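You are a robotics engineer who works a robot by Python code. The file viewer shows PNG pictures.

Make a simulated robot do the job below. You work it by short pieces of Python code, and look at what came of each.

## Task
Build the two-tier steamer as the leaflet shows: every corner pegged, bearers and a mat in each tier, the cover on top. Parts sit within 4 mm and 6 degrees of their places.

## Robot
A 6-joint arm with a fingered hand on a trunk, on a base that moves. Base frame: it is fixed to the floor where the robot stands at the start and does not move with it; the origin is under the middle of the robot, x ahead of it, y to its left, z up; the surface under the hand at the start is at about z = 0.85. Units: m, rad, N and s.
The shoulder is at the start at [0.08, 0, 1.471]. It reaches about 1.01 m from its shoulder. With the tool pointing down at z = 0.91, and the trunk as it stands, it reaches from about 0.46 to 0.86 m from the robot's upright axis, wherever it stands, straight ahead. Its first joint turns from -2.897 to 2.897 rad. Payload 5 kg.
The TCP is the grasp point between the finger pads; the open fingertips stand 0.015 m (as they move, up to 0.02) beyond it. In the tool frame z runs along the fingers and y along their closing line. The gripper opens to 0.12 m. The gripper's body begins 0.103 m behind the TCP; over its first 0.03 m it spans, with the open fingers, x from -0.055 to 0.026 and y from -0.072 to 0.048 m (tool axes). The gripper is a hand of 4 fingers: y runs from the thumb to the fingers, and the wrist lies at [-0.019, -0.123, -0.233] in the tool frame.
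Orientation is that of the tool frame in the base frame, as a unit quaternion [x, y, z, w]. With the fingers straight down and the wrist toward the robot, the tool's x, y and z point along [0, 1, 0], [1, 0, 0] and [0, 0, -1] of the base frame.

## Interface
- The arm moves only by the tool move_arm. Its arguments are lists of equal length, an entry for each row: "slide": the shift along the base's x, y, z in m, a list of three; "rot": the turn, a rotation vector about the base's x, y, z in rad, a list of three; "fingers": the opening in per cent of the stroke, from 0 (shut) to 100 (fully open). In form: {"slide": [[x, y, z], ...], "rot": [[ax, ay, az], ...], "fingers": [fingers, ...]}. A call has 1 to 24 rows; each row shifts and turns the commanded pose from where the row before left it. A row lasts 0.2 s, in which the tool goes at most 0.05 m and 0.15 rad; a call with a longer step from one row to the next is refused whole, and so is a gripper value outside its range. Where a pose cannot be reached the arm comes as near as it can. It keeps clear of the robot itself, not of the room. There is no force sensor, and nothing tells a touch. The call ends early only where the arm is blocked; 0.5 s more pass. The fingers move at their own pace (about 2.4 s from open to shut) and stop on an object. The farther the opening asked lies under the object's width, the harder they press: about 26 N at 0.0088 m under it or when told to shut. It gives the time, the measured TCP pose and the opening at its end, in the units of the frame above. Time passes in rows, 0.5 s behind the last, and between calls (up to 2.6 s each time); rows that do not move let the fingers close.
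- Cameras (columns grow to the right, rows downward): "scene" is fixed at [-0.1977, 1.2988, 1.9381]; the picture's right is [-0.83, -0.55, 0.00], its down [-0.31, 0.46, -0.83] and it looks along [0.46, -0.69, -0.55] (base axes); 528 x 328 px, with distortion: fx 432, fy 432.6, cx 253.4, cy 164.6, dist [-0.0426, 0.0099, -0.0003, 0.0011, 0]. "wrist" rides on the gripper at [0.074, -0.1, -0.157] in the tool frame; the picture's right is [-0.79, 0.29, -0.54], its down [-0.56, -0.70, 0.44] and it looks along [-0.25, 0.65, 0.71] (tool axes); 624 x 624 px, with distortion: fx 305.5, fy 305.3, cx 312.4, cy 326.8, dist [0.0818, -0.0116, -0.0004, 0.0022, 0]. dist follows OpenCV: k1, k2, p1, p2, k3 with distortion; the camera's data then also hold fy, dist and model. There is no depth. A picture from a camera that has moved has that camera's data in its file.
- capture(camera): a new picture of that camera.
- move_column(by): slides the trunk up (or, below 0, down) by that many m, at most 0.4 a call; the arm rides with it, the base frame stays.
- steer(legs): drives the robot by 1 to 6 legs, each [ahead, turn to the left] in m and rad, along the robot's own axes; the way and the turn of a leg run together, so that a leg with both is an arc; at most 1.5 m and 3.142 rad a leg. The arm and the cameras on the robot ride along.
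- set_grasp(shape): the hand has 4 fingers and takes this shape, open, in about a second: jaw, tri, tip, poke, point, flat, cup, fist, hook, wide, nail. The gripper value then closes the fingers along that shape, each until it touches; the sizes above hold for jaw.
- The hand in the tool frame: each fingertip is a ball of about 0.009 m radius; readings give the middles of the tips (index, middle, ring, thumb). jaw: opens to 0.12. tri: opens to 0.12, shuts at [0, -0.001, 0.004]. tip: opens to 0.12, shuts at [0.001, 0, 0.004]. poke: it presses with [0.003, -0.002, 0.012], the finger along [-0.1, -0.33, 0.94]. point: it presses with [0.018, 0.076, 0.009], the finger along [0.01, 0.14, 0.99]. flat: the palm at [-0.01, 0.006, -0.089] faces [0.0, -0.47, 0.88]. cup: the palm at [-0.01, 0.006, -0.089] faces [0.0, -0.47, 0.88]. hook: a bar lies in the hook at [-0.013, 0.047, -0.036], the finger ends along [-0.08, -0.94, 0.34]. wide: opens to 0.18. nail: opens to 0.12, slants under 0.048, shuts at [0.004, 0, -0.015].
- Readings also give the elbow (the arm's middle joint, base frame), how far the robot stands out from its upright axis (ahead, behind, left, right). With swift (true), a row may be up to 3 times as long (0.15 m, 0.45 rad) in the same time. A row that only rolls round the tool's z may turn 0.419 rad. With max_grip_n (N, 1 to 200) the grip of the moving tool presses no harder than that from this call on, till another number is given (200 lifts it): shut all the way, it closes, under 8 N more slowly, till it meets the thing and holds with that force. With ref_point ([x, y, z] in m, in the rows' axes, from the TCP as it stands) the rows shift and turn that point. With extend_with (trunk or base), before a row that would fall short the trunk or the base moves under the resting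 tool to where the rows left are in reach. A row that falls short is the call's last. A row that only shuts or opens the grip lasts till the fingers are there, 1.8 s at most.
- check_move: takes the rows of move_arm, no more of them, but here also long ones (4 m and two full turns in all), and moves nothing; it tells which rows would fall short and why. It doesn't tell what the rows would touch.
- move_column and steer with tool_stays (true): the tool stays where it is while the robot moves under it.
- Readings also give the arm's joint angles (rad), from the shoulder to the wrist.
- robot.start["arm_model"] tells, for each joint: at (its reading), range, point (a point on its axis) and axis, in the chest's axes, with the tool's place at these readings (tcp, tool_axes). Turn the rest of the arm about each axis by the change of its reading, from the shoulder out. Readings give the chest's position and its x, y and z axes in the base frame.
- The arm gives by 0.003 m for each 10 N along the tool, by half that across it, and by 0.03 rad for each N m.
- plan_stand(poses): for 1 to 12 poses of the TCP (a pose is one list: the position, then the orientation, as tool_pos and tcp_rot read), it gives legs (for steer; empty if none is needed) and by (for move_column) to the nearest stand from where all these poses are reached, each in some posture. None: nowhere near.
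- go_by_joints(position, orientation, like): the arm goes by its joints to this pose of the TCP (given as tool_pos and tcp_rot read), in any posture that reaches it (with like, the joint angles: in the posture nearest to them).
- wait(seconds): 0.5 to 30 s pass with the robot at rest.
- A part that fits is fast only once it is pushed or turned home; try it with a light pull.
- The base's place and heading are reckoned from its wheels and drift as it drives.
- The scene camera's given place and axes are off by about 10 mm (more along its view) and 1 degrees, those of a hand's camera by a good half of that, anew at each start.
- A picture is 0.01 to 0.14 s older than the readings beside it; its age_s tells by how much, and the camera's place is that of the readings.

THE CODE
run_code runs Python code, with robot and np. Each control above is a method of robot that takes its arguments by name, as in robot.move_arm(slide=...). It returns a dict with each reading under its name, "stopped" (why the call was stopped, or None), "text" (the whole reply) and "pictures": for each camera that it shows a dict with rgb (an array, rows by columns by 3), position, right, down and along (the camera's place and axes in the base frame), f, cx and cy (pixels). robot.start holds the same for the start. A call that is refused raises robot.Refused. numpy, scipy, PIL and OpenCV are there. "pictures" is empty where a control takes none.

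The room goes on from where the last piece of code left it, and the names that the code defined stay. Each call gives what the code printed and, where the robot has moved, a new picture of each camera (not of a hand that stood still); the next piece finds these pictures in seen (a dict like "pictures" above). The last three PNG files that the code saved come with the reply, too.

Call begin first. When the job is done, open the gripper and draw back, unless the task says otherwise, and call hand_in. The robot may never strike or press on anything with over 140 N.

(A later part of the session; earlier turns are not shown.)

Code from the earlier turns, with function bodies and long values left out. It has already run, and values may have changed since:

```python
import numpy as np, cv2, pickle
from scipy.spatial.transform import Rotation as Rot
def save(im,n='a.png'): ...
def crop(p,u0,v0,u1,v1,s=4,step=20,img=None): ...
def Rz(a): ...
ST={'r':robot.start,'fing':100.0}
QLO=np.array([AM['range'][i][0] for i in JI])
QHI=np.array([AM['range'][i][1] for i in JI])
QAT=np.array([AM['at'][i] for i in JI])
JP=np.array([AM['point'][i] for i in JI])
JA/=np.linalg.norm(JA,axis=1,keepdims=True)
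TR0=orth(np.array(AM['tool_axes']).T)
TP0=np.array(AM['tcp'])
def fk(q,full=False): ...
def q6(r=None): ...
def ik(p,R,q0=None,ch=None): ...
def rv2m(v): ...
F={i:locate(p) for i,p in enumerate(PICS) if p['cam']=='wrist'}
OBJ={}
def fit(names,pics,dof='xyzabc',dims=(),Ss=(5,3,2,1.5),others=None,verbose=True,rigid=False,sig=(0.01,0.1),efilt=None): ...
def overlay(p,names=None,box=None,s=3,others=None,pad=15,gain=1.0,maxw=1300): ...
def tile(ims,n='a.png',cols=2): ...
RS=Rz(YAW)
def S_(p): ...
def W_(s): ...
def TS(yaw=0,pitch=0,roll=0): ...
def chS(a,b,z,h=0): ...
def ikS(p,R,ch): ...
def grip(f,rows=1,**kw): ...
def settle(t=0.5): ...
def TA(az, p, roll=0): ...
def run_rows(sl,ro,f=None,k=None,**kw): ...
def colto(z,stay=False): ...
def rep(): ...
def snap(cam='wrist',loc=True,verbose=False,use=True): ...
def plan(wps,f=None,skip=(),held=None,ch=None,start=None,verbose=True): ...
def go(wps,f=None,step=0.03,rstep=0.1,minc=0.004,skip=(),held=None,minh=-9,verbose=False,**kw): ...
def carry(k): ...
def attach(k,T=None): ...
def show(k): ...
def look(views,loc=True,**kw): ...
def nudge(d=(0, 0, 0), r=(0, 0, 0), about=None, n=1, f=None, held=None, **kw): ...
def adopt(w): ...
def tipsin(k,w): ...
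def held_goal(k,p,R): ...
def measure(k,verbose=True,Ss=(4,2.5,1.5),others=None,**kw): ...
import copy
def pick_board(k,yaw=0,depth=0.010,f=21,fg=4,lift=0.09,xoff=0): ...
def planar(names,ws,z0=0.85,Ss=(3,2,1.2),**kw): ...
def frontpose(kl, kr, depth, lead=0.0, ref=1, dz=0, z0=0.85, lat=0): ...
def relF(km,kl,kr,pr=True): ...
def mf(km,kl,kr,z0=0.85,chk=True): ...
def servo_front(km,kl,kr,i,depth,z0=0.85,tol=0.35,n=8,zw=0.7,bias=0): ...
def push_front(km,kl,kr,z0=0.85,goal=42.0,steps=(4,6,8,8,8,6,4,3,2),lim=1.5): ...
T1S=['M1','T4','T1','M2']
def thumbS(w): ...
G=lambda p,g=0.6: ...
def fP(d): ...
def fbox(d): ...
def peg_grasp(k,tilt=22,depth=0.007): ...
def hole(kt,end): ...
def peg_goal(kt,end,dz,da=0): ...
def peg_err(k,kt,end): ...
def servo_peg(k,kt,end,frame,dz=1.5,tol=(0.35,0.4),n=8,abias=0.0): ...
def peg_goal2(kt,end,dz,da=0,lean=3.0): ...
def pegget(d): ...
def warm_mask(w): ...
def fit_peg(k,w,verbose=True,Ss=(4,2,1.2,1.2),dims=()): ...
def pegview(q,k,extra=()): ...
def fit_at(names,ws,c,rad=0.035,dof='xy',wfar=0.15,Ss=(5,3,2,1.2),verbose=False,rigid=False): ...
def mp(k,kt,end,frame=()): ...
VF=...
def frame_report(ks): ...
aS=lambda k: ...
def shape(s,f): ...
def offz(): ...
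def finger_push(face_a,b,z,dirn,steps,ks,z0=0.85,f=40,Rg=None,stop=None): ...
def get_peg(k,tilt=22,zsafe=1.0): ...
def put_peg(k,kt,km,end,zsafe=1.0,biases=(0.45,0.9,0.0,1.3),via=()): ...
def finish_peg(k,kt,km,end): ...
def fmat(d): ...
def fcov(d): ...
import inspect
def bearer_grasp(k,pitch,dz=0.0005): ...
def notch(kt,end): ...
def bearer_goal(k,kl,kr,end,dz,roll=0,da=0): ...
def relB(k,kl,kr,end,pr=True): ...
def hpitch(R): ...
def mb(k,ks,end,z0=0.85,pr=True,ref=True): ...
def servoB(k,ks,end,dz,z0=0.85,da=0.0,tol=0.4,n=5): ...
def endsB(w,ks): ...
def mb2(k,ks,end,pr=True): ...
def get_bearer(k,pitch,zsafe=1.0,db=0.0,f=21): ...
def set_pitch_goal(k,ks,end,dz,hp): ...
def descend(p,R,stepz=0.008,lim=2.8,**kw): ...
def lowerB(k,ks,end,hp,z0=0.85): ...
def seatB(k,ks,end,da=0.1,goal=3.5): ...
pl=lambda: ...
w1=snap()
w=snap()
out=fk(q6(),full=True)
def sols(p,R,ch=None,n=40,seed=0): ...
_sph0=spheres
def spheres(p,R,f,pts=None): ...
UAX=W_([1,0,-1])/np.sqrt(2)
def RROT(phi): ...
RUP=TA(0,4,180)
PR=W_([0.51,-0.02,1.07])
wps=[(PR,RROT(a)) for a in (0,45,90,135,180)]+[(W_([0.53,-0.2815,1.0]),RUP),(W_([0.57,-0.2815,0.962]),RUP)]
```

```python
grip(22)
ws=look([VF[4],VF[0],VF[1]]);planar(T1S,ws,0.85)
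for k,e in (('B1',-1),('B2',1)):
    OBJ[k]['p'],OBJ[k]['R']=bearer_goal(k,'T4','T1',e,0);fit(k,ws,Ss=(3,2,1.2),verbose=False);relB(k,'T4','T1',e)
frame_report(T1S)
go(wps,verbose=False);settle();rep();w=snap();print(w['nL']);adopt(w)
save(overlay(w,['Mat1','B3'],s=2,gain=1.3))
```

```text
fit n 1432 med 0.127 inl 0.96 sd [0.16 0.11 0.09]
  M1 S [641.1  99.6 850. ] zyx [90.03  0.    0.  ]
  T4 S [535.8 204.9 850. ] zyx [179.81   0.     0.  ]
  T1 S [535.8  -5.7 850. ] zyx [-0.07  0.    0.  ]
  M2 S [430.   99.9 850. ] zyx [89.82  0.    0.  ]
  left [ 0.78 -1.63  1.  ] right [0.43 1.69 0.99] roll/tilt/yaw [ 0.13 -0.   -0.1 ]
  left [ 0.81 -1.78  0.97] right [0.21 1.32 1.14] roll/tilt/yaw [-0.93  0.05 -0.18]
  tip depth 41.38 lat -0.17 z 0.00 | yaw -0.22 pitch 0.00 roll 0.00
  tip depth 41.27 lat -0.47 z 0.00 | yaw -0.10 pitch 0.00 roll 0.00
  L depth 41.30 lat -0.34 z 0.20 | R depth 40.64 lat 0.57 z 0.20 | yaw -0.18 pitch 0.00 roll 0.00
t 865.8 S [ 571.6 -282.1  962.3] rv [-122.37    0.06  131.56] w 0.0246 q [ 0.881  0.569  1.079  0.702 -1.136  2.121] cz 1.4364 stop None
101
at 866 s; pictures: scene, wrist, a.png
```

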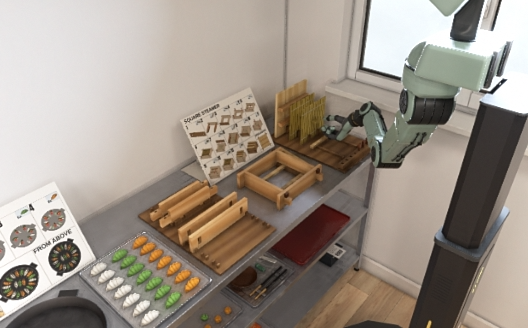

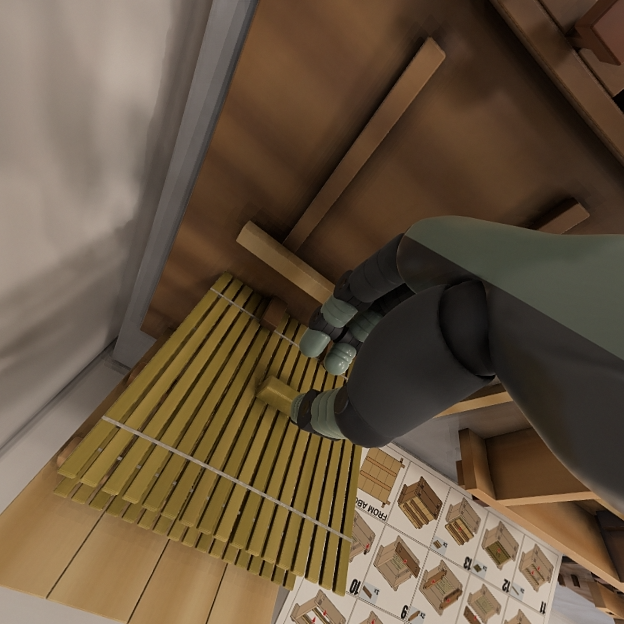

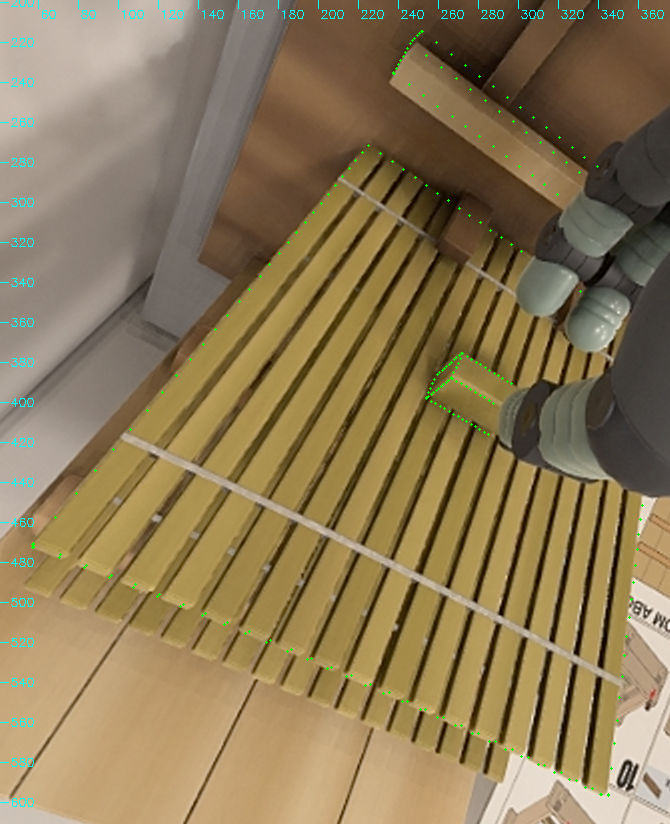

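```python
fit('B3',[w],dof='xyc',Ss=(8,5,3,1.5))
sv=copy.deepcopy(OBJ['Mat1']);fit('Mat1',[w],Ss=(2.5,1.5,1.2),sig=(0.002,0.02))
def mat_grasp(k,R,zl=0.017):
    o=OBJ[k];return o['p']+o['R']@[0,0,zl]-R@[0,-0.0003,0.004],R
gp,Rg=mat_grasp('Mat1',RUP);print(S_(gp))
plan([(gp-W_([0.02,0,0]),Rg),(gp,Rg)],skip=['Mat1'])
save(overlay(w,['Mat1','B3'],s=3,gain=1.3))
```

```text
fit n 51 med 0.05 inl 1.0 sd [0.34 0.2  0.32]
  B3 S [ 577.1 -281.5  870.4] zyx [90.09  0.    0.  ]
fit n 130 med 0.162 inl 0.94 sd [0.33 0.13 0.15 0.11 0.34 0.4 ]
  Mat1 S [ 642.2 -282.2  954.7] zyx [-90.09  -0.06  89.75]
[ 0.6212 -0.2821  0.9548]
  plan [ 601. -282.  955.] marg 0.90 dq 0.08 clear 15 ('B3', 24)
  plan [ 621. -282.  955.] marg 0.80 dq 0.09 clear 12 ('B3', 23)
at 866 s; pictures: a.png
```

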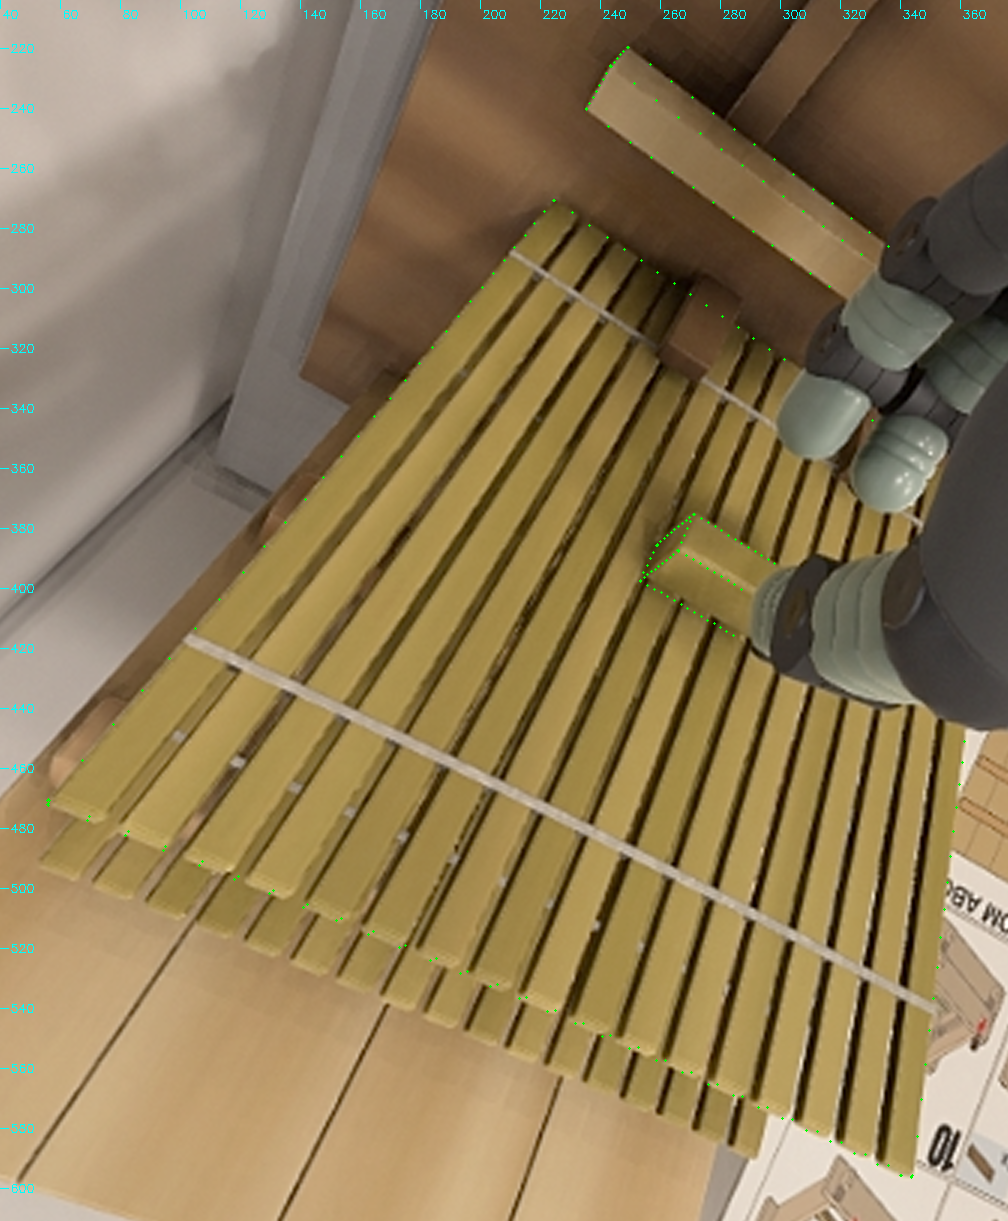

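```python
go([(gp-W_([0.02,0,0]),Rg)],skip=['Mat1'],step=0.01);settle();w=snap();adopt(w);fit('Mat1',[w],dof='xy',Ss=(2,1.2),sig=(0.002,0.02));gp,Rg=mat_grasp('Mat1',RUP)
go([(gp,Rg)],skip=['Mat1'],step=0.005,k=0);settle();w=snap();adopt(w);tipsin('Mat1',w);print(offz())
w0=w
grip(12);grip(2);grip(2,3);settle();w=snap();attach('Mat1',(w['T'],w['TR']));adopt(w);print(w['gw'],offz());tipsin('Mat1',w)
nudge((0,0,12),n=4,held='Mat1');w=measure('Mat1',Ss=(3,2,1.2),others=[]);tipsin('Mat1',w)
tile([crop(w0,200,280,400,480,s=3,img=G(w0)),crop(w,200,280,400,480,s=3,img=G(w))],'b.png')
save(overlay(w,['Mat1'],s=2,gain=1.3))
```

```text
fit n 121 med 0.206 inl 0.89 sd [0.2 0.1]
  Mat1 S [ 642.2 -282.1  954.7] zyx [-90.09  -0.06  89.75]
tips in Mat1 [array([ 11.2, -22.3,  17.6]), array([-12.3, -22.3,  18.2]), array([-34.3,  12.4,  86. ]), array([-1.4, 22.6, 15.4])]
[-0.0792  0.0123  0.2787]
0.0085 [0.2321 0.1478 0.7473]
tips in Mat1 [array([  9.8, -12.9,  18.6]), array([-11.7, -13.4,  18.3]), array([-34.4,  10.1,  98.2]), array([-0.7, 12.4, 17.4])]
fit n 119 med 0.163 inl 0.87 sd [0.28 0.14 0.15 0.11 0.31 0.39]
  Mat1 S [ 641.8 -281.8  966.7] zyx [-90.53  -0.15  89.47]
  nL 89 in-hand change [-0.3  0.1  0.3] [-0.28  0.43 -0.11]
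tips in Mat1 [array([ 10.2, -12.9,  18.8]), array([-12.3, -13.8,  17.7]), array([-33.3,   9.8,  98.8]), array([-0.2, 12.4, 17.7])]
at 875 s; pictures: scene, wrist, b.png, a.png
```

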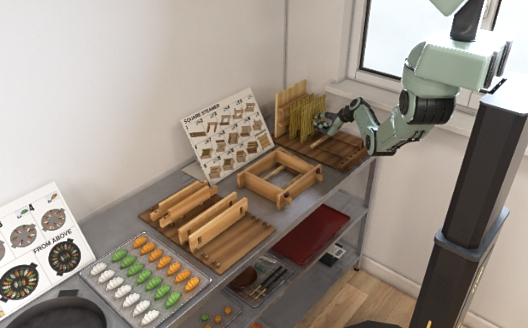

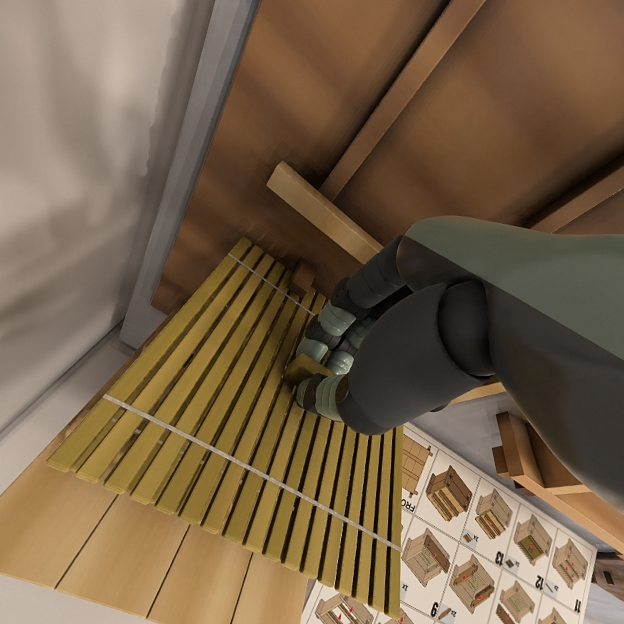

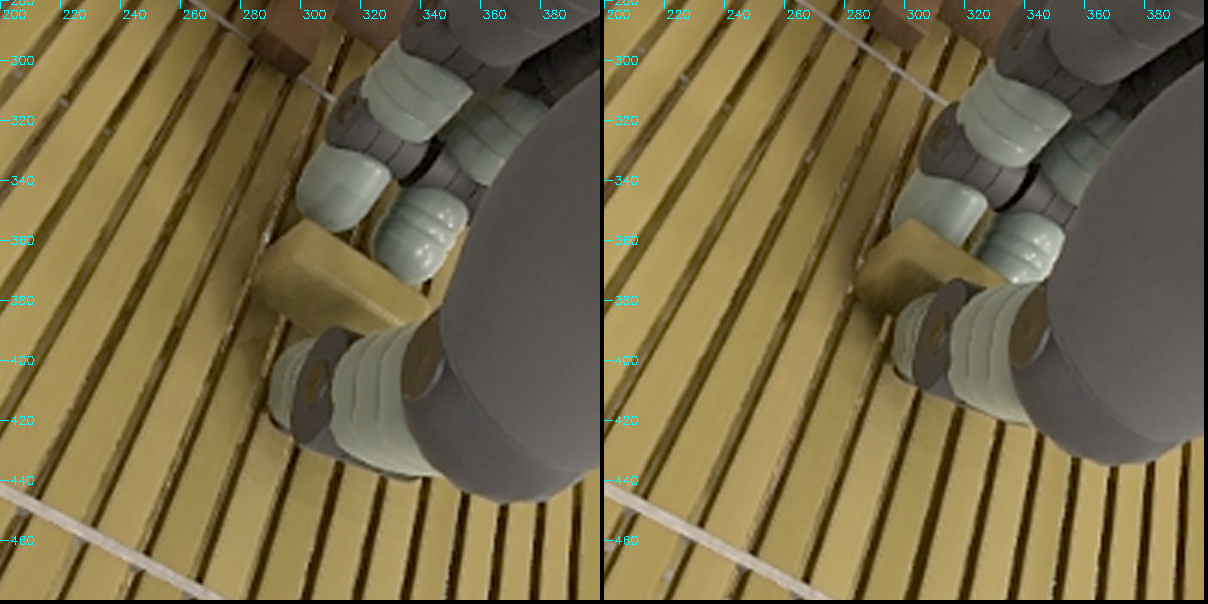

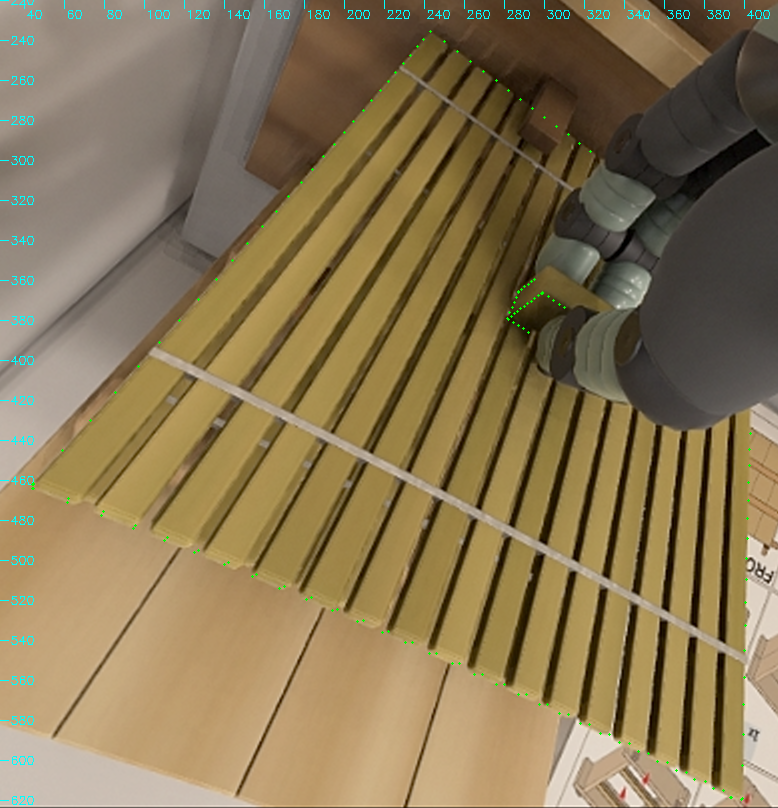

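```python
nudge((0,0,42),n=8,held='Mat1');w=measure('Mat1',Ss=(3,2,1.2),others=[])
PR=W_([0.51,-0.02,1.085])
wps=[(W_([0.58,-0.27,1.03]),RUP),(W_([0.53,-0.12,1.07]),RUP)]+[(PR,RROT(a)) for a in (180,135,90,45,0)]
go(wps,held='Mat1',minh=0.015,verbose=True,step=0.02,rstep=0.07)
w=measure('Mat1',Ss=(4,2,1.2),others=[]);tipsin('Mat1',w)
save(overlay(w,['Mat1'],s=2,gain=1.3))
```

```text
fit n 113 med 0.186 inl 0.89 sd [0.28 0.15 0.16 0.11 0.31 0.39]
  Mat1 S [ 642.4 -281.8 1008.4] zyx [-90.52  -0.04  89.15]
  nL 115 in-hand change [-0.1  0.3 -0.1] [-0.29 -0.01  0.13]
  plan [ 580. -270. 1030.] marg 0.73 dq 0.09 clear 57 ('sill', 17) held 43 sill
  plan [ 530. -120. 1070.] marg 0.46 dq 0.09 clear 88 ('sill', 17) held 59 T1
  plan [ 510.  -20. 1085.] marg 0.33 dq 0.05 clear 106 ('T1', 24) held 60 T1
  plan [ 510.  -20. 1085.] marg 0.42 dq 0.09 clear 107 ('T1', 24) held 39 T1
  plan [ 510.  -20. 1085.] marg 0.33 dq 0.08 clear 115 ('M2', 8) held 34 T1
  plan [ 510.  -20. 1085.] marg 0.23 dq 0.07 clear 126 ('T1', 6) held 71 T1
  plan [ 510.  -20. 1085.] marg 0.19 dq 0.07 clear 141 ('T1', 6) held 113 M2
fit n 119 med 0.127 inl 0.9 sd [0.09 0.1  0.25 0.31 0.21 0.06]
  Mat1 S [ 508.7  -19.8 1064. ] zyx [90.79  0.    3.02]
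  nL 151 in-hand change [-0.2 -0.8  0.3] [-0.21 -0.36 -0.43]
tips in Mat1 [array([ 10.5, -13.7,  17.9]), array([-11.3, -13.6,  18.6]), array([-33.7,   8.7,  98.9]), array([-0.2, 11.3, 18. ])]
at 893 s; pictures: scene, wrist, a.png
```

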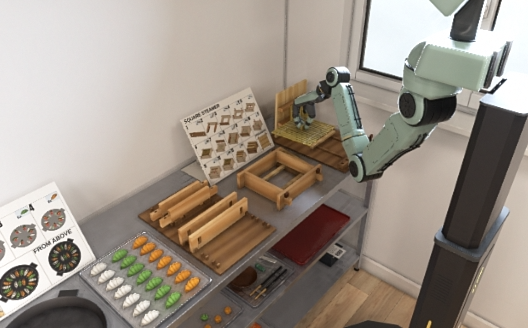

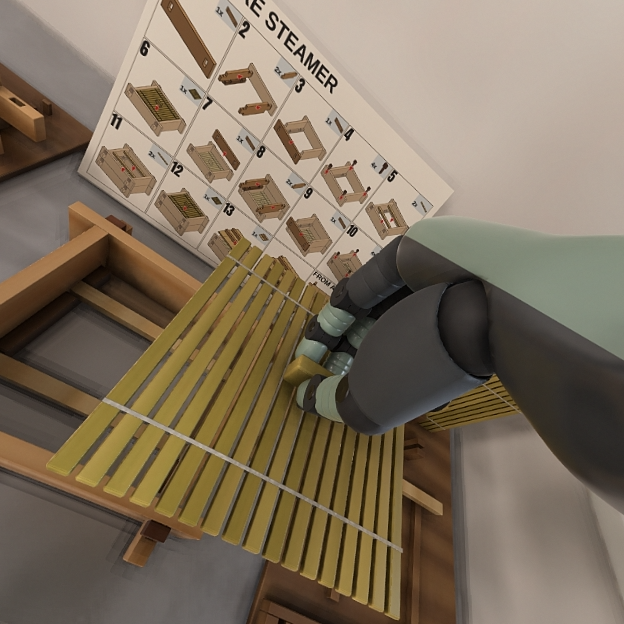

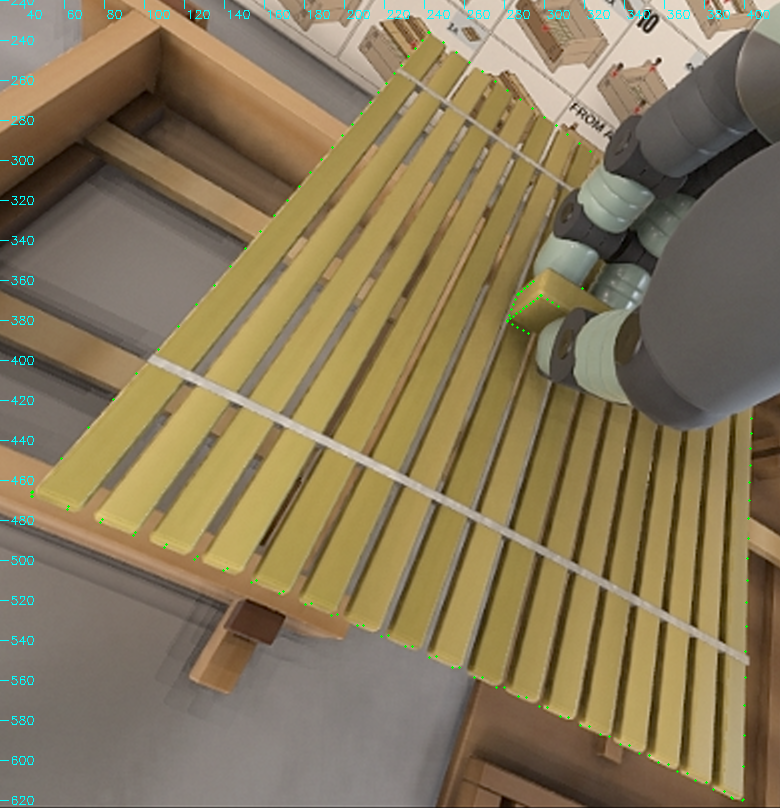

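```python
def fcentre(ks):
    m,l,r,f=[OBJ[k]['p'] for k in ks];eb=(l-r);ea=(m-f);eb[2]=0;ea[2]=0;eb/=np.linalg.norm(eb);ea/=np.linalg.norm(ea)
    def ax(k,v): x=OBJ[k]['R'][:,0].copy();x[2]=0;return x*np.sign(x@v)
    A_=ax(ks[1],ea)+ax(ks[2],ea)+np.cross(ax(ks[0],eb)+ax(ks[3],eb),[0,0,1]);A_/=np.linalg.norm(A_);B_=np.cross([0,0,1],A_)
    c=A_*(A_@(m+f)/2)+B_*(B_@(l+r)/2);c[2]=np.mean([m[2],l[2],r[2],f[2]])
    return c,np.c_[A_,B_,[0,0,1]]
def flat_goal(k,ks,dz):
    c,R=fcentre(ks);R=R@Rz(90)
    if OBJ[k]['R'][:,0]@R[:,0]<0:R=R@Rz(180)
    return c+[0,0,dz],R
def relC(k,ks,pr=True):
    g,Rg=flat_goal(k,ks,0);o=OBJ[k];e=S_(o['p']-g)*1e3;an=np.degrees(S_(Rot.from_matrix(o['R']@Rg.T).as_rotvec()))
    if pr:print('  centre',e.round(2),'rot',an.round(2))
    return e,an
def mm(k,ks,infit=True):
    settle();w=snap();adopt(w);carry(k)
    if infit:fit(k,[w],Ss=(2.5,1.5,1.2),sig=(0.001,0.01),verbose=False);attach(k,(w['T'],w['TR']))
    b=OBJ[ks[3]]['p'].copy();fit(ks,[w],dof='xyc',rigid=True,Ss=(3,2,1.2),verbose=False);print('nL',w['nL'],'frame d',(S_(OBJ[ks[3]]['p']-b)*1e3).round(2),'offz',offz().round(1),end='')
    return (w,)+relC(k,ks)
print(S_(fcentre(T1S)[0]))
pg,Rg=held_goal('Mat1',*flat_goal('Mat1',T1S,0.085))
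go([(pg+[0,0,0.06],Rg),(pg,Rg)],held='Mat1',verbose=True,step=0.02);w,e,an=mm('Mat1',T1S)
go([held_goal('Mat1',*flat_goal('Mat1',T1S,0.075))],held='Mat1',step=0.01);w,e,an=mm('Mat1',T1S)
save(overlay(w,['Mat1']+T1S,s=2,gain=1.3))
```

```text
[0.5356 0.0996 0.85  ]
  plan [ 536.   99. 1016.] marg 0.21 dq 0.03 clear 104 ('T1', 6) held 76 T4
  plan [536.  99. 956.] marg 0.49 dq 0.05 clear 63 ('T1', 6) held 17 T4
nL 129 frame d [-0.03 -0.24  0.  ] offz [-0.9  0.4  0.4]  centre [ 0.64  0.17 85.86] rot [ 0.45 -0.65 -0.39]
nL 129 frame d [0.08 0.01 0.  ] offz [-0.4  0.6 -0.4]  centre [ 0.02  1.16 76.14] rot [-1.28 -2.78 -0.27]
at 897 s; pictures: scene, wrist, a.png
```

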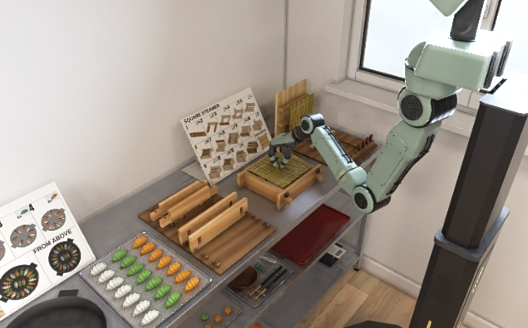

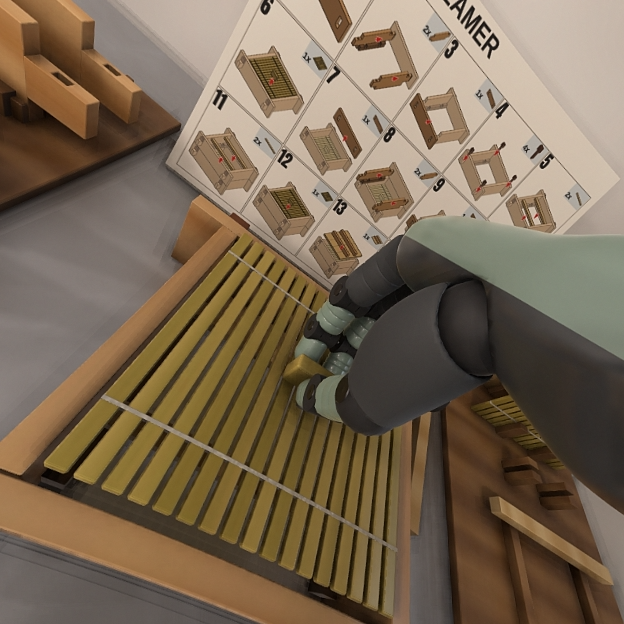

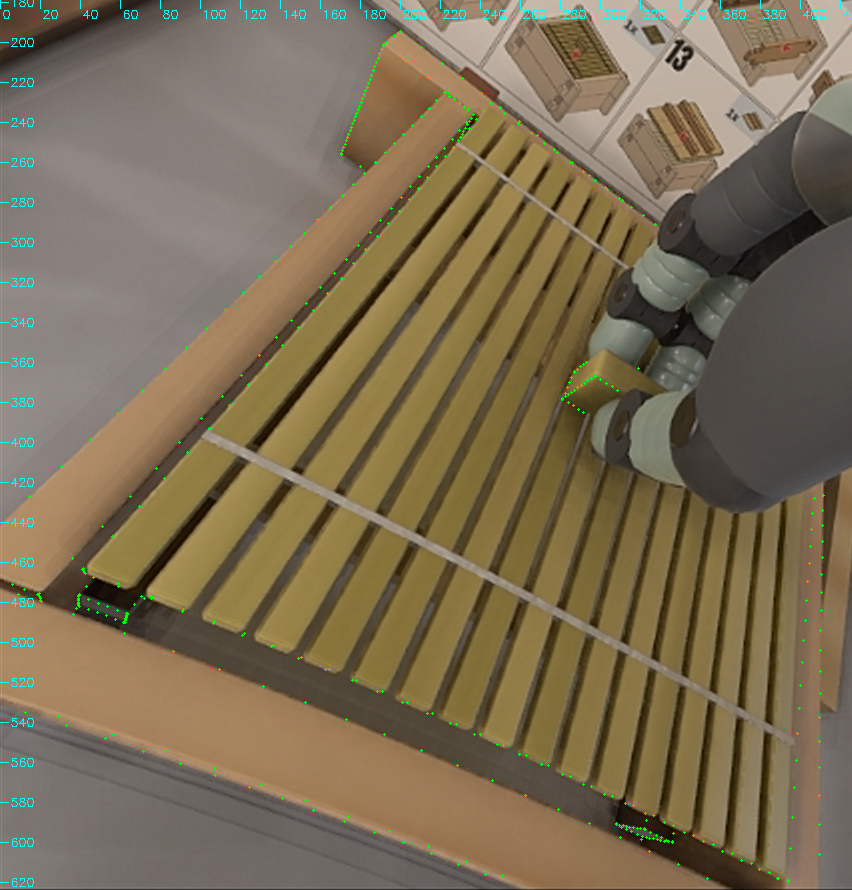

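```python
i=w['id'];ims=[]
for j in (i-2,i-1,i):
    q=F[j];ims+=[crop(q,30,440,90,500,s=5,img=G(q)),crop(q,360,520,420,624,s=3,img=G(q)),crop(q,215,220,275,280,s=5,img=G(q))]
tile(ims,cols=3)
```

```text
at 897 s; pictures: a.png
```

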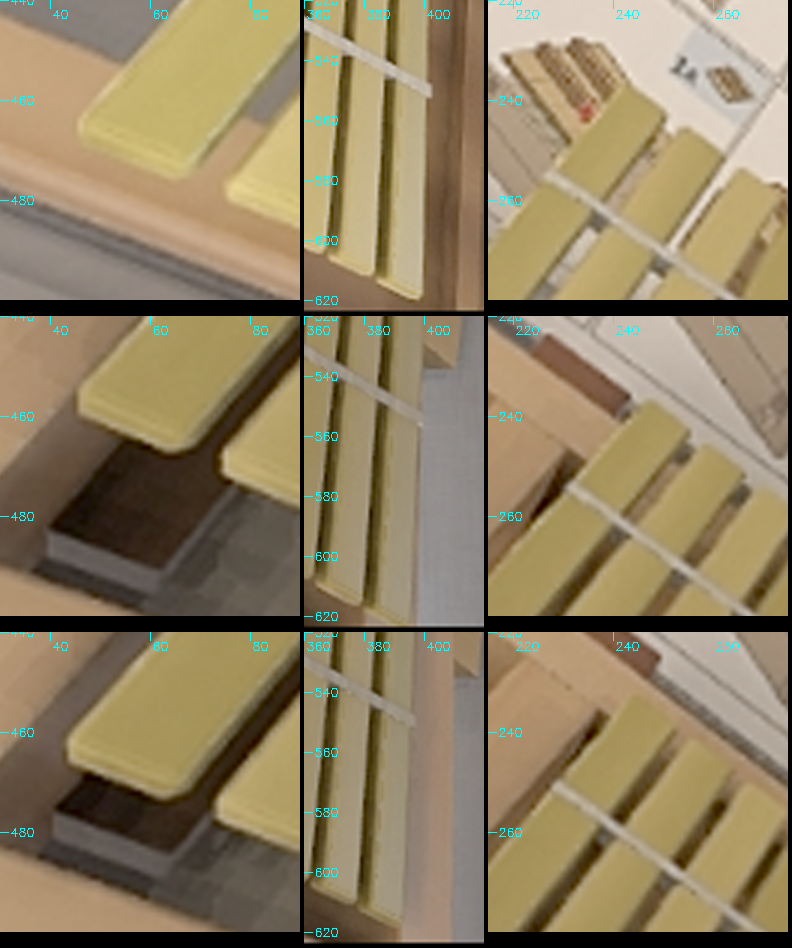

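```python
def mm(k,ks,infit=True):
    settle();w=snap();adopt(w);carry(k)
    if infit:fit(k,[w],Ss=(4,2.5,1.5),sig=(0.001,0.03),verbose=False);attach(k,(w['T'],w['TR']))
    b=OBJ[ks[3]]['p'].copy();fit(ks,[w],dof='xyc',rigid=True,Ss=(3,2,1.2),verbose=False);print('nL',w['nL'],'frame d',(S_(OBJ[ks[3]]['p']-b)*1e3).round(2),'offz',offz().round(1),end='')
    return (w,)+relC(k,ks)
w,e,an=mm('Mat1',T1S)
for dz in (72,64,52,38,28):
    nudge((-e[0]*0.8 if abs(e[0])>0.6 else 0,-e[1]*0.8 if abs(e[1])>0.6 else 0,dz-e[2]),np.where(np.abs(an)>[1.5,1.5,0.6],-an*0.6,0),about=OBJ['Mat1']['p'],held='Mat1',n=4)
    w,e,an=mm('Mat1',T1S)
    if np.abs(an[:2]).max()>4 or offz()[2]>2:print('stop');break
save(overlay(w,['Mat1']+T1S,s=2,gain=1.6))
```

```text
nL 129 frame d [0.   0.02 0.  ] offz [-0.4  0.6 -0.3]  centre [ 0.07  1.1  75.63] rot [-0.28 -2.85 -0.19]
nL 129 frame d [-0.17  0.05  0.  ] offz [ 0.1  0.3 -0. ]  centre [ 0.33  0.39 70.62] rot [-0.32 -0.17 -0.16]
nL 127 frame d [ 0.08 -0.18  0.  ] offz [-0.6  0.9  0.1]  centre [ 0.16 -0.01 64.04] rot [ 0.75  1.24 -0.07]
nL 120 frame d [0.08 0.02 0.  ] offz [-0.7  0.5 -0.3]  centre [-0.13  0.16 51.84] rot [ 0.81  1.39 -0.05]
nL 117 frame d [0.03 0.07 0.  ] offz [-0.6 -0.   0.5]  centre [ 0.32 -0.03 37.63] rot [ 0.78  1.37 -0.08]
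nL 113 frame d [ 0.06 -0.18  0.  ] offz [-0.8  0.6  0.5]  centre [ 0.58  0.61 27.75] rot [ 0.49  1.17 -0.9 ]
at 906 s; pictures: scene, wrist, a.png
```

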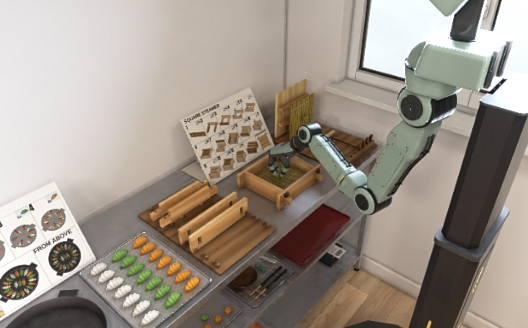

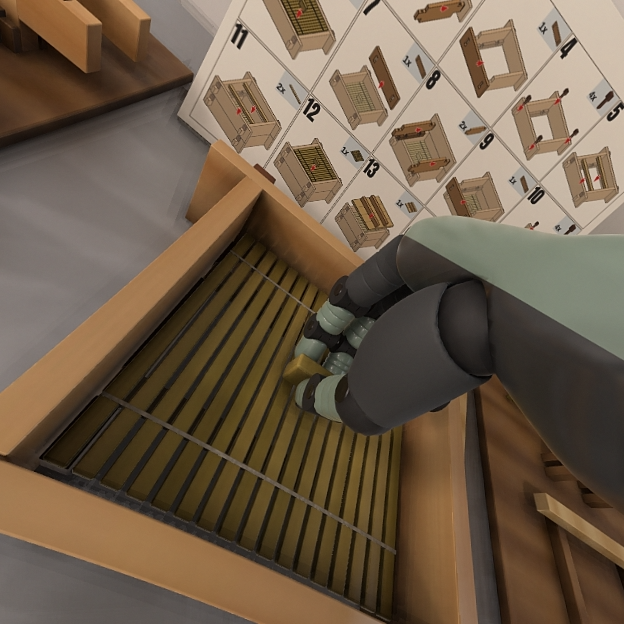

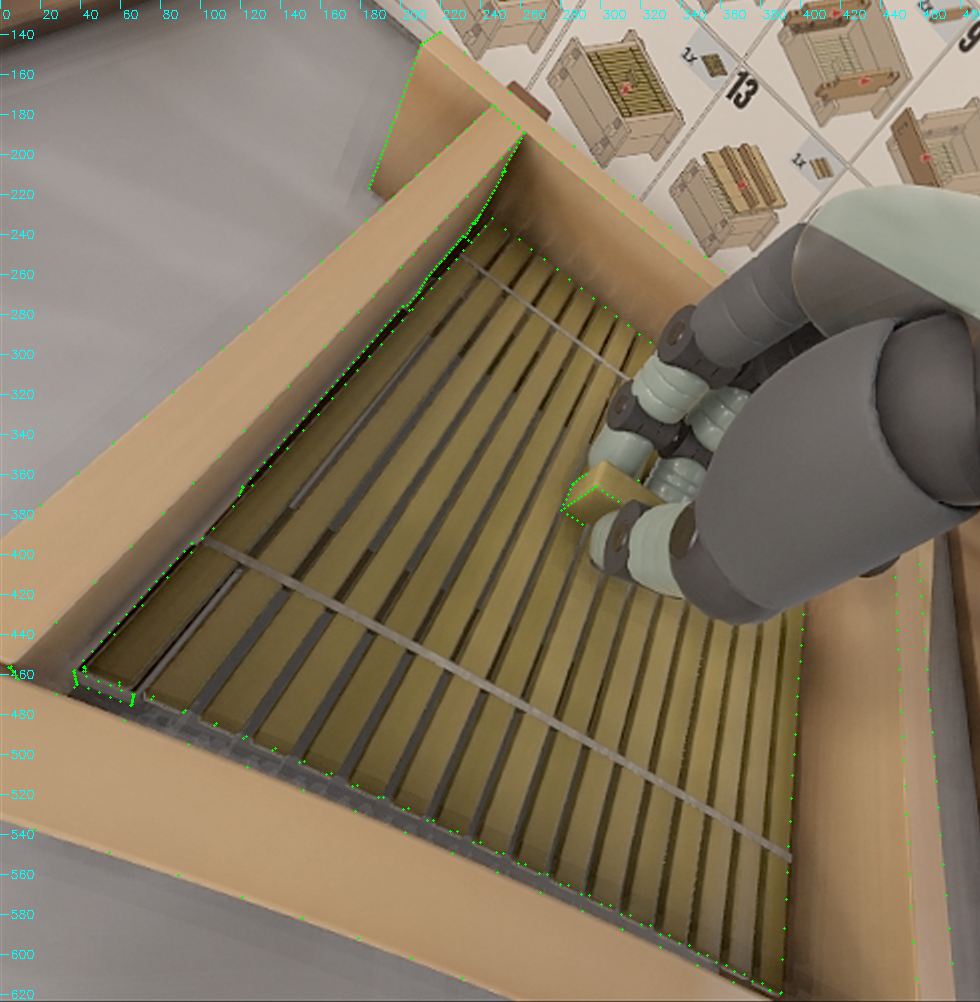

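```python
nudge((-0.4,-0.4,-4),(0,-0.5,0.5),about=OBJ['Mat1']['p'],held='Mat1',n=3);w,e,an=mm('Mat1',T1S)
nudge((0,0,21.8-e[2]),held='Mat1',n=2);w,e,an=mm('Mat1',T1S)
run_rows(np.zeros((5,3)),np.zeros((5,3)),[6,9,12,16,22],k=0);grip(22,2);nudge((0,0,20),n=4);nudge((0,0,50),n=3)
OBJ['Mat1']['p'],OBJ['Mat1']['R']=flat_goal('Mat1',T1S,0.021)
ws=look([([0.50,0.10,1.0],TS(0,15)),([0.50,0.02,1.0],TS(-25,10)),([0.62,0.16,1.02],TS(-40))]);planar(T1S,ws,0.85);fit('Mat1',ws,Ss=(3,2,1.2));relC('Mat1',T1S)
tile([overlay(q,['Mat1']+T1S,s=1.3,gain=1.6) for q in ws])
```

```text
nL 112 frame d [0.03 0.02 0.  ] offz [-0.4  0.5 -0. ]  centre [ 0.56  0.18 24.2 ] rot [ 0.7   0.77 -0.41]
nL 109 frame d [-0.08  0.06  0.  ] offz [0.2 0.7 0.3]  centre [-1.05 -0.08 22.28] rot [ 0.54 -0.12 -0.4 ]
fit n 1107 med 0.14 inl 0.95 sd [0.1  0.1  0.06]
  M1 S [641.1  99.6 850. ] zyx [89.97  0.    0.  ]
  T4 S [536.3 204.9 850. ] zyx [179.82   0.     0.  ]
  T1 S [535.7  -5.6 850. ] zyx [-0.07  0.    0.  ]
  M2 S [430.   99.9 850. ] zyx [89.83  0.    0.  ]
fit n 383 med 0.155 inl 0.91 sd [0.1  0.09 0.24 0.26 0.19 0.08]
  Mat1 S [535.4  99.4 872. ] zyx [89.39 -0.26 -0.28]
  centre [-0.14 -0.22 22.  ] rot [ 0.26 -0.29 -0.5 ]
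at 918 s; pictures: scene, wrist, a.png
```

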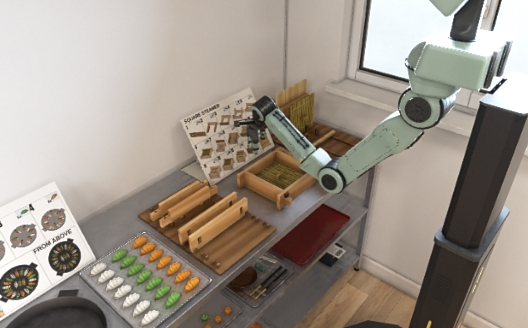

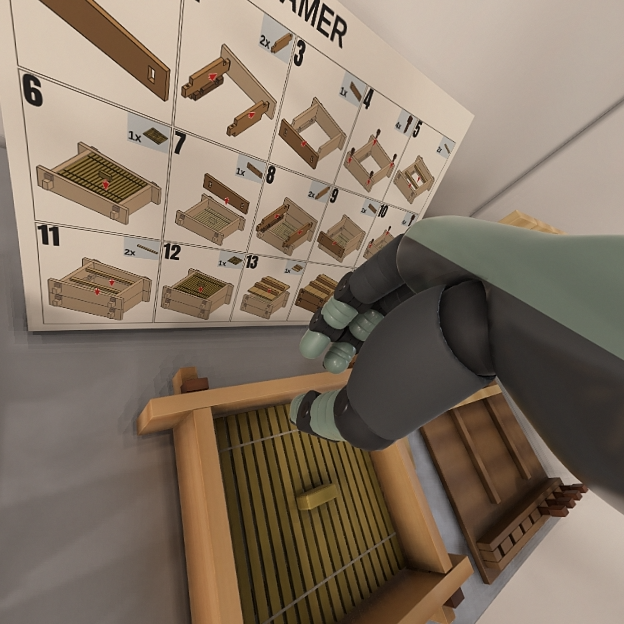

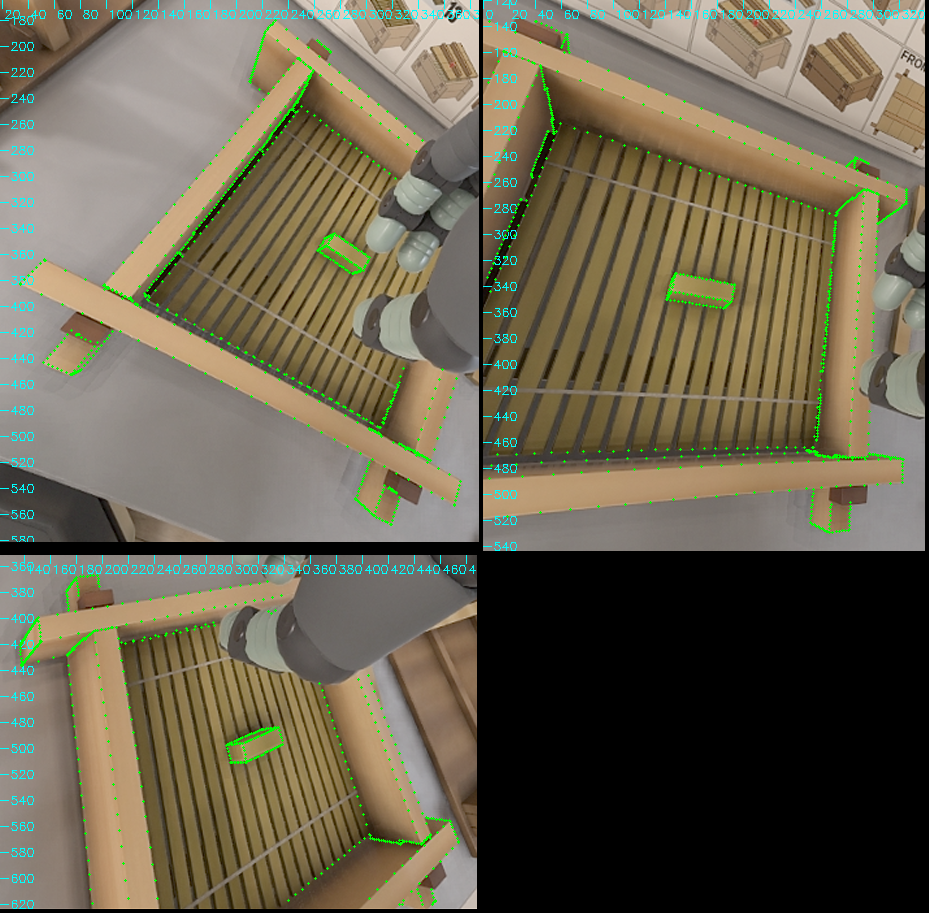

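```python
out=[]
for n in ['pick_board','approach_tenon','planar','ends','tip_of','frontpose','relF','mf','servo_front','look','colto']:
    f=globals()[n]
    try:
        s=inspect.getsource(f);out.append(s.strip() if s.lstrip().startswith('def '+n) else '## %s%s'%(n,inspect.signature(f)))
    except Exception as e: out.append('## %s%s'%(n,inspect.signature(f)))
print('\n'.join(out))
for ba,bb in((-0.10,0.21),(-0.16,0.21),(-0.10,0.10),(-0.16,0.10)):
  for nm,p,R in [('L+90',[0.49,0.205,1.0],TS(90)),('L+90e',[0.536,0.205,0.983],TS(90)),('L-90',[0.49,0.205,1.0],TS(-90)),('R-90',[0.49,-0.005,1.0],TS(-90)),('R-90e',[0.536,-0.005,0.983],TS(-90)),('front',[0.38,0.1,1.0],TS(0))]:
    q,m=ikS(p,R,chS(ba,bb,1.555,-1));print(ba,bb,nm,q.round(2),round(m,2))
```

```text
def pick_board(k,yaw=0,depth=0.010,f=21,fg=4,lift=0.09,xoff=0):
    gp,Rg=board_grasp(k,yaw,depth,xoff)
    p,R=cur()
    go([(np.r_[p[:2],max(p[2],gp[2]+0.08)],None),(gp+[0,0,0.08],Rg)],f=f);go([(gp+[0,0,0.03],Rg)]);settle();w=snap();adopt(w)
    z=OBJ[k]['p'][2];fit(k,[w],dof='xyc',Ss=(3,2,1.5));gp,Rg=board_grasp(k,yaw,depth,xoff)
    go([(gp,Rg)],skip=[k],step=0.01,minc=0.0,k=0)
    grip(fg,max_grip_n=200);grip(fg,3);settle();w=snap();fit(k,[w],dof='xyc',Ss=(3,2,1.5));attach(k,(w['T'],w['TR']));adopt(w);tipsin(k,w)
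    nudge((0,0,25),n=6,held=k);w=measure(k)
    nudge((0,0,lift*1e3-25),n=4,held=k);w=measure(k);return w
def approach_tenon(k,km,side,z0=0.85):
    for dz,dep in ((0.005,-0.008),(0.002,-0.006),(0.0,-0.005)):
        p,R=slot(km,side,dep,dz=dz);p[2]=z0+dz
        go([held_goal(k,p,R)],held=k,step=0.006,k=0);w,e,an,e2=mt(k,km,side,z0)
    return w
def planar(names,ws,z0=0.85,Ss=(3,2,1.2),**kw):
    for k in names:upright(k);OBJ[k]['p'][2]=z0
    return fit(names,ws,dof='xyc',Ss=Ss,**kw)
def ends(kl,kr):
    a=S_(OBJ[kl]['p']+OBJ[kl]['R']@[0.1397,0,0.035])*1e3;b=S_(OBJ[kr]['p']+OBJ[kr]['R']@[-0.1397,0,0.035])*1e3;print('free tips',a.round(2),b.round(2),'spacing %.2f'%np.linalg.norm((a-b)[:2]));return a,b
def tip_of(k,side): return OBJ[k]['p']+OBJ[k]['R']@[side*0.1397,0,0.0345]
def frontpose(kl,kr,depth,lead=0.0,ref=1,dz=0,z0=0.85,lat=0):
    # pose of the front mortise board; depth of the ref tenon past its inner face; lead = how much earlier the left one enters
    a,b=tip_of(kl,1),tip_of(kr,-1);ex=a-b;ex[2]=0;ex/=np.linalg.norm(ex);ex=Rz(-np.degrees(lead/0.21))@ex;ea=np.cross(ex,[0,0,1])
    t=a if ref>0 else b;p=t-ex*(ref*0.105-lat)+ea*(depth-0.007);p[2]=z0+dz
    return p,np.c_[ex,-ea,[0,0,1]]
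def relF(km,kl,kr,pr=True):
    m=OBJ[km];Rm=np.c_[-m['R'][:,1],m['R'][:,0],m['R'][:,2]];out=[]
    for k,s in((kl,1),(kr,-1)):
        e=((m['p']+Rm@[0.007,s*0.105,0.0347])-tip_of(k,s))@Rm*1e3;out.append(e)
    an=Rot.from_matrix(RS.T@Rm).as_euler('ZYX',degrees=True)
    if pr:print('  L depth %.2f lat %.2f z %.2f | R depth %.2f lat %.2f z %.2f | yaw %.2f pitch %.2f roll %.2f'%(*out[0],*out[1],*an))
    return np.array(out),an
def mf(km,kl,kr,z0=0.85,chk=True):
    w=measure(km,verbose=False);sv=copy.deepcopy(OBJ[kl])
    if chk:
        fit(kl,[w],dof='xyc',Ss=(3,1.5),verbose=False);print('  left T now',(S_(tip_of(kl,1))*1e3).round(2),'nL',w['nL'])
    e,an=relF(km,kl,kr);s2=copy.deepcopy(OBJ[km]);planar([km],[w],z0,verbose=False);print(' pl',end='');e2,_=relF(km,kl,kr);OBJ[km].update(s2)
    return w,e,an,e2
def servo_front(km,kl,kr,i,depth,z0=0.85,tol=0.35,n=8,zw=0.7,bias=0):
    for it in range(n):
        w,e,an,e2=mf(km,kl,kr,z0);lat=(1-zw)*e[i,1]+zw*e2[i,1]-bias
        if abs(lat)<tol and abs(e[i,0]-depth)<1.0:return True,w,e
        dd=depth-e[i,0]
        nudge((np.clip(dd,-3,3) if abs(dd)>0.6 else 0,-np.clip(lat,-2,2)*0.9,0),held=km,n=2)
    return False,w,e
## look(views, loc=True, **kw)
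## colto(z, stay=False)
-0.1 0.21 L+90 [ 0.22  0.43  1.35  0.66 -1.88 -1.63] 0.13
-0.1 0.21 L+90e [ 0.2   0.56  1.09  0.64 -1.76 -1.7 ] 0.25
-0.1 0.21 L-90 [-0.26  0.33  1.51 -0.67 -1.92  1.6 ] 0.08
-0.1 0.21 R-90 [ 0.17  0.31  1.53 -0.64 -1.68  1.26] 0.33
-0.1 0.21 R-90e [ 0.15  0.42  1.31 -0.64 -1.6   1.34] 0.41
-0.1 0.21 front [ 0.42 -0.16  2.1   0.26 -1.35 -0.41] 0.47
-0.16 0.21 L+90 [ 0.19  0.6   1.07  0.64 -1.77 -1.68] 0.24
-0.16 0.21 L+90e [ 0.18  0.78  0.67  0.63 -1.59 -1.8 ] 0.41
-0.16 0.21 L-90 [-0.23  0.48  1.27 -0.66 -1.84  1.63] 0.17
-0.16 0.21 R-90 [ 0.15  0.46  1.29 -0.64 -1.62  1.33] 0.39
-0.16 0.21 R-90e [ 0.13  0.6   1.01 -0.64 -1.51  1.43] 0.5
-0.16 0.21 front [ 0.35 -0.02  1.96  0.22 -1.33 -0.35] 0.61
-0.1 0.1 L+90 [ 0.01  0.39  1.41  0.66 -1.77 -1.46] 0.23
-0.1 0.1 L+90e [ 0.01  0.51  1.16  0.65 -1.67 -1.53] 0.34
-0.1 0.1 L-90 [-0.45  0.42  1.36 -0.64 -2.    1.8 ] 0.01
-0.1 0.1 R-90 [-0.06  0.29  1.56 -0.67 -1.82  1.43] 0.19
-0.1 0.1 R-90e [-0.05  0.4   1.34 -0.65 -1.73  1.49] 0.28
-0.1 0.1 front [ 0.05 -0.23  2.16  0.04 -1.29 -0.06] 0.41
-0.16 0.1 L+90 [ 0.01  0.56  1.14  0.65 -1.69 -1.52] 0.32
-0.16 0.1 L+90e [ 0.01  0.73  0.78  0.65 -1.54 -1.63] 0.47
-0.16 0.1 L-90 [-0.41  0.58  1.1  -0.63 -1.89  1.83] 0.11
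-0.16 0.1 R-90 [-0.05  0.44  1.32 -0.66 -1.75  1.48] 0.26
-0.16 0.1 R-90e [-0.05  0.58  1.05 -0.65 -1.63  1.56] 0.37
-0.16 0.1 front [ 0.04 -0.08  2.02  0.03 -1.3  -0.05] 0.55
at 918 s; pictures: none, as the robot has not moved
```

```python
colto(1.52);print(ST['r']['shape'])
go([(W_([0.52,0.30,1.05]),TS(0))])
w=pick_board('M3',lift=0.10)
def on_top(k,kb,dz):
    b=OBJ[kb];R=b['R'].copy()
    if OBJ[k]['R'][:,0]@R[:,0]<0:R=R@Rz(180)
    return b['p']+[0,0,0.0688+dz],R
def relO(k,kb,pr=True):
    g,Rg=on_top(k,kb,0);o=OBJ[k];e=S_(o['p']-g)*1e3;an=np.degrees(S_(Rot.from_matrix(o['R']@Rg.T).as_rotvec()))
    if pr:print('  on-top err',e.round(2),'rot',an.round(2))
    return e,an
pg,Rg=held_goal('M3',*on_top('M3','M1',0.035))
go([(W_([0.55,0.2,1.03]),None),(pg,Rg)],held='M3',verbose=True,minh=0.008)
w=measure('M3');fit(T1S,[w],dof='xyc',rigid=True,Ss=(3,2,1.2));relO('M3','M1')
save(overlay(w,['M3']+T1S,s=2,gain=1.3))
```

```text
tri
fit n 196 med 0.205 inl 0.9 sd [0.09 0.12 0.05]
  M3 S [506.5 477.9 861. ] zyx [90.16  0.    0.  ]
fit n 170 med 0.127 inl 0.85 sd [0.09 0.1  0.05]
  M3 S [507.2 478.  861. ] zyx [89.95  0.    0.  ]
tips in M3 [array([ 11.2, -15.2,  59.5]), array([-13.2, -14.6,  60.6]), array([-33. ,   5.3, 142.2]), array([ 1. , 13.4, 60.5])]
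fit n 199 med 0.11 inl 0.98 sd [0.14 0.09 0.23 0.14 0.17 0.09]
  M3 S [505.8 478.  885.3] zyx [89.35  0.09  1.71]
  nL 5 in-hand change [-0.3 -1.1  0.9] [ 1.67 -0.1   0.62]
fit n 197 med 0.098 inl 0.96 sd [0.14 0.1  0.23 0.14 0.17 0.09]
  M3 S [504.7 477.3 959.3] zyx [89.36  0.05  1.73]
  nL 9 in-hand change [-0. -0. -0.] [0.04 0.   0.01]
  plan [ 550.  200. 1030.] marg 0.55 dq 0.04 clear 86 ('M4', 0) held 35 M4
  plan [ 640.   99. 1019.] marg 0.60 dq 0.06 clear 86 ('M1', 9) held 35 M1
fit n 200 med 0.085 inl 0.96 sd [0.14 0.09 0.23 0.14 0.16 0.09]
  M3 S [642.1  99.  954.5] zyx [89.12  0.8  -0.19]
  nL 88 in-hand change [-0.8  0.2 -0. ] [-0.21 -0.76  0.75]
fit n 248 med 0.124 inl 0.95 sd [0.09 0.07 0.04]
  M1 S [641.   99.4 850. ] zyx [89.99  0.    0.  ]
  T4 S [536.3 204.6 850. ] zyx [179.84   0.     0.  ]
  T1 S [535.7  -5.9 850. ] zyx [-0.05  0.    0.  ]
  M2 S [429.9  99.7 850. ] zyx [89.85  0.    0.  ]
  on-top err [ 1.08 -0.38 35.73] rot [-0.8  -0.19 -0.87]
at 937 s; pictures: scene, wrist, a.png
```

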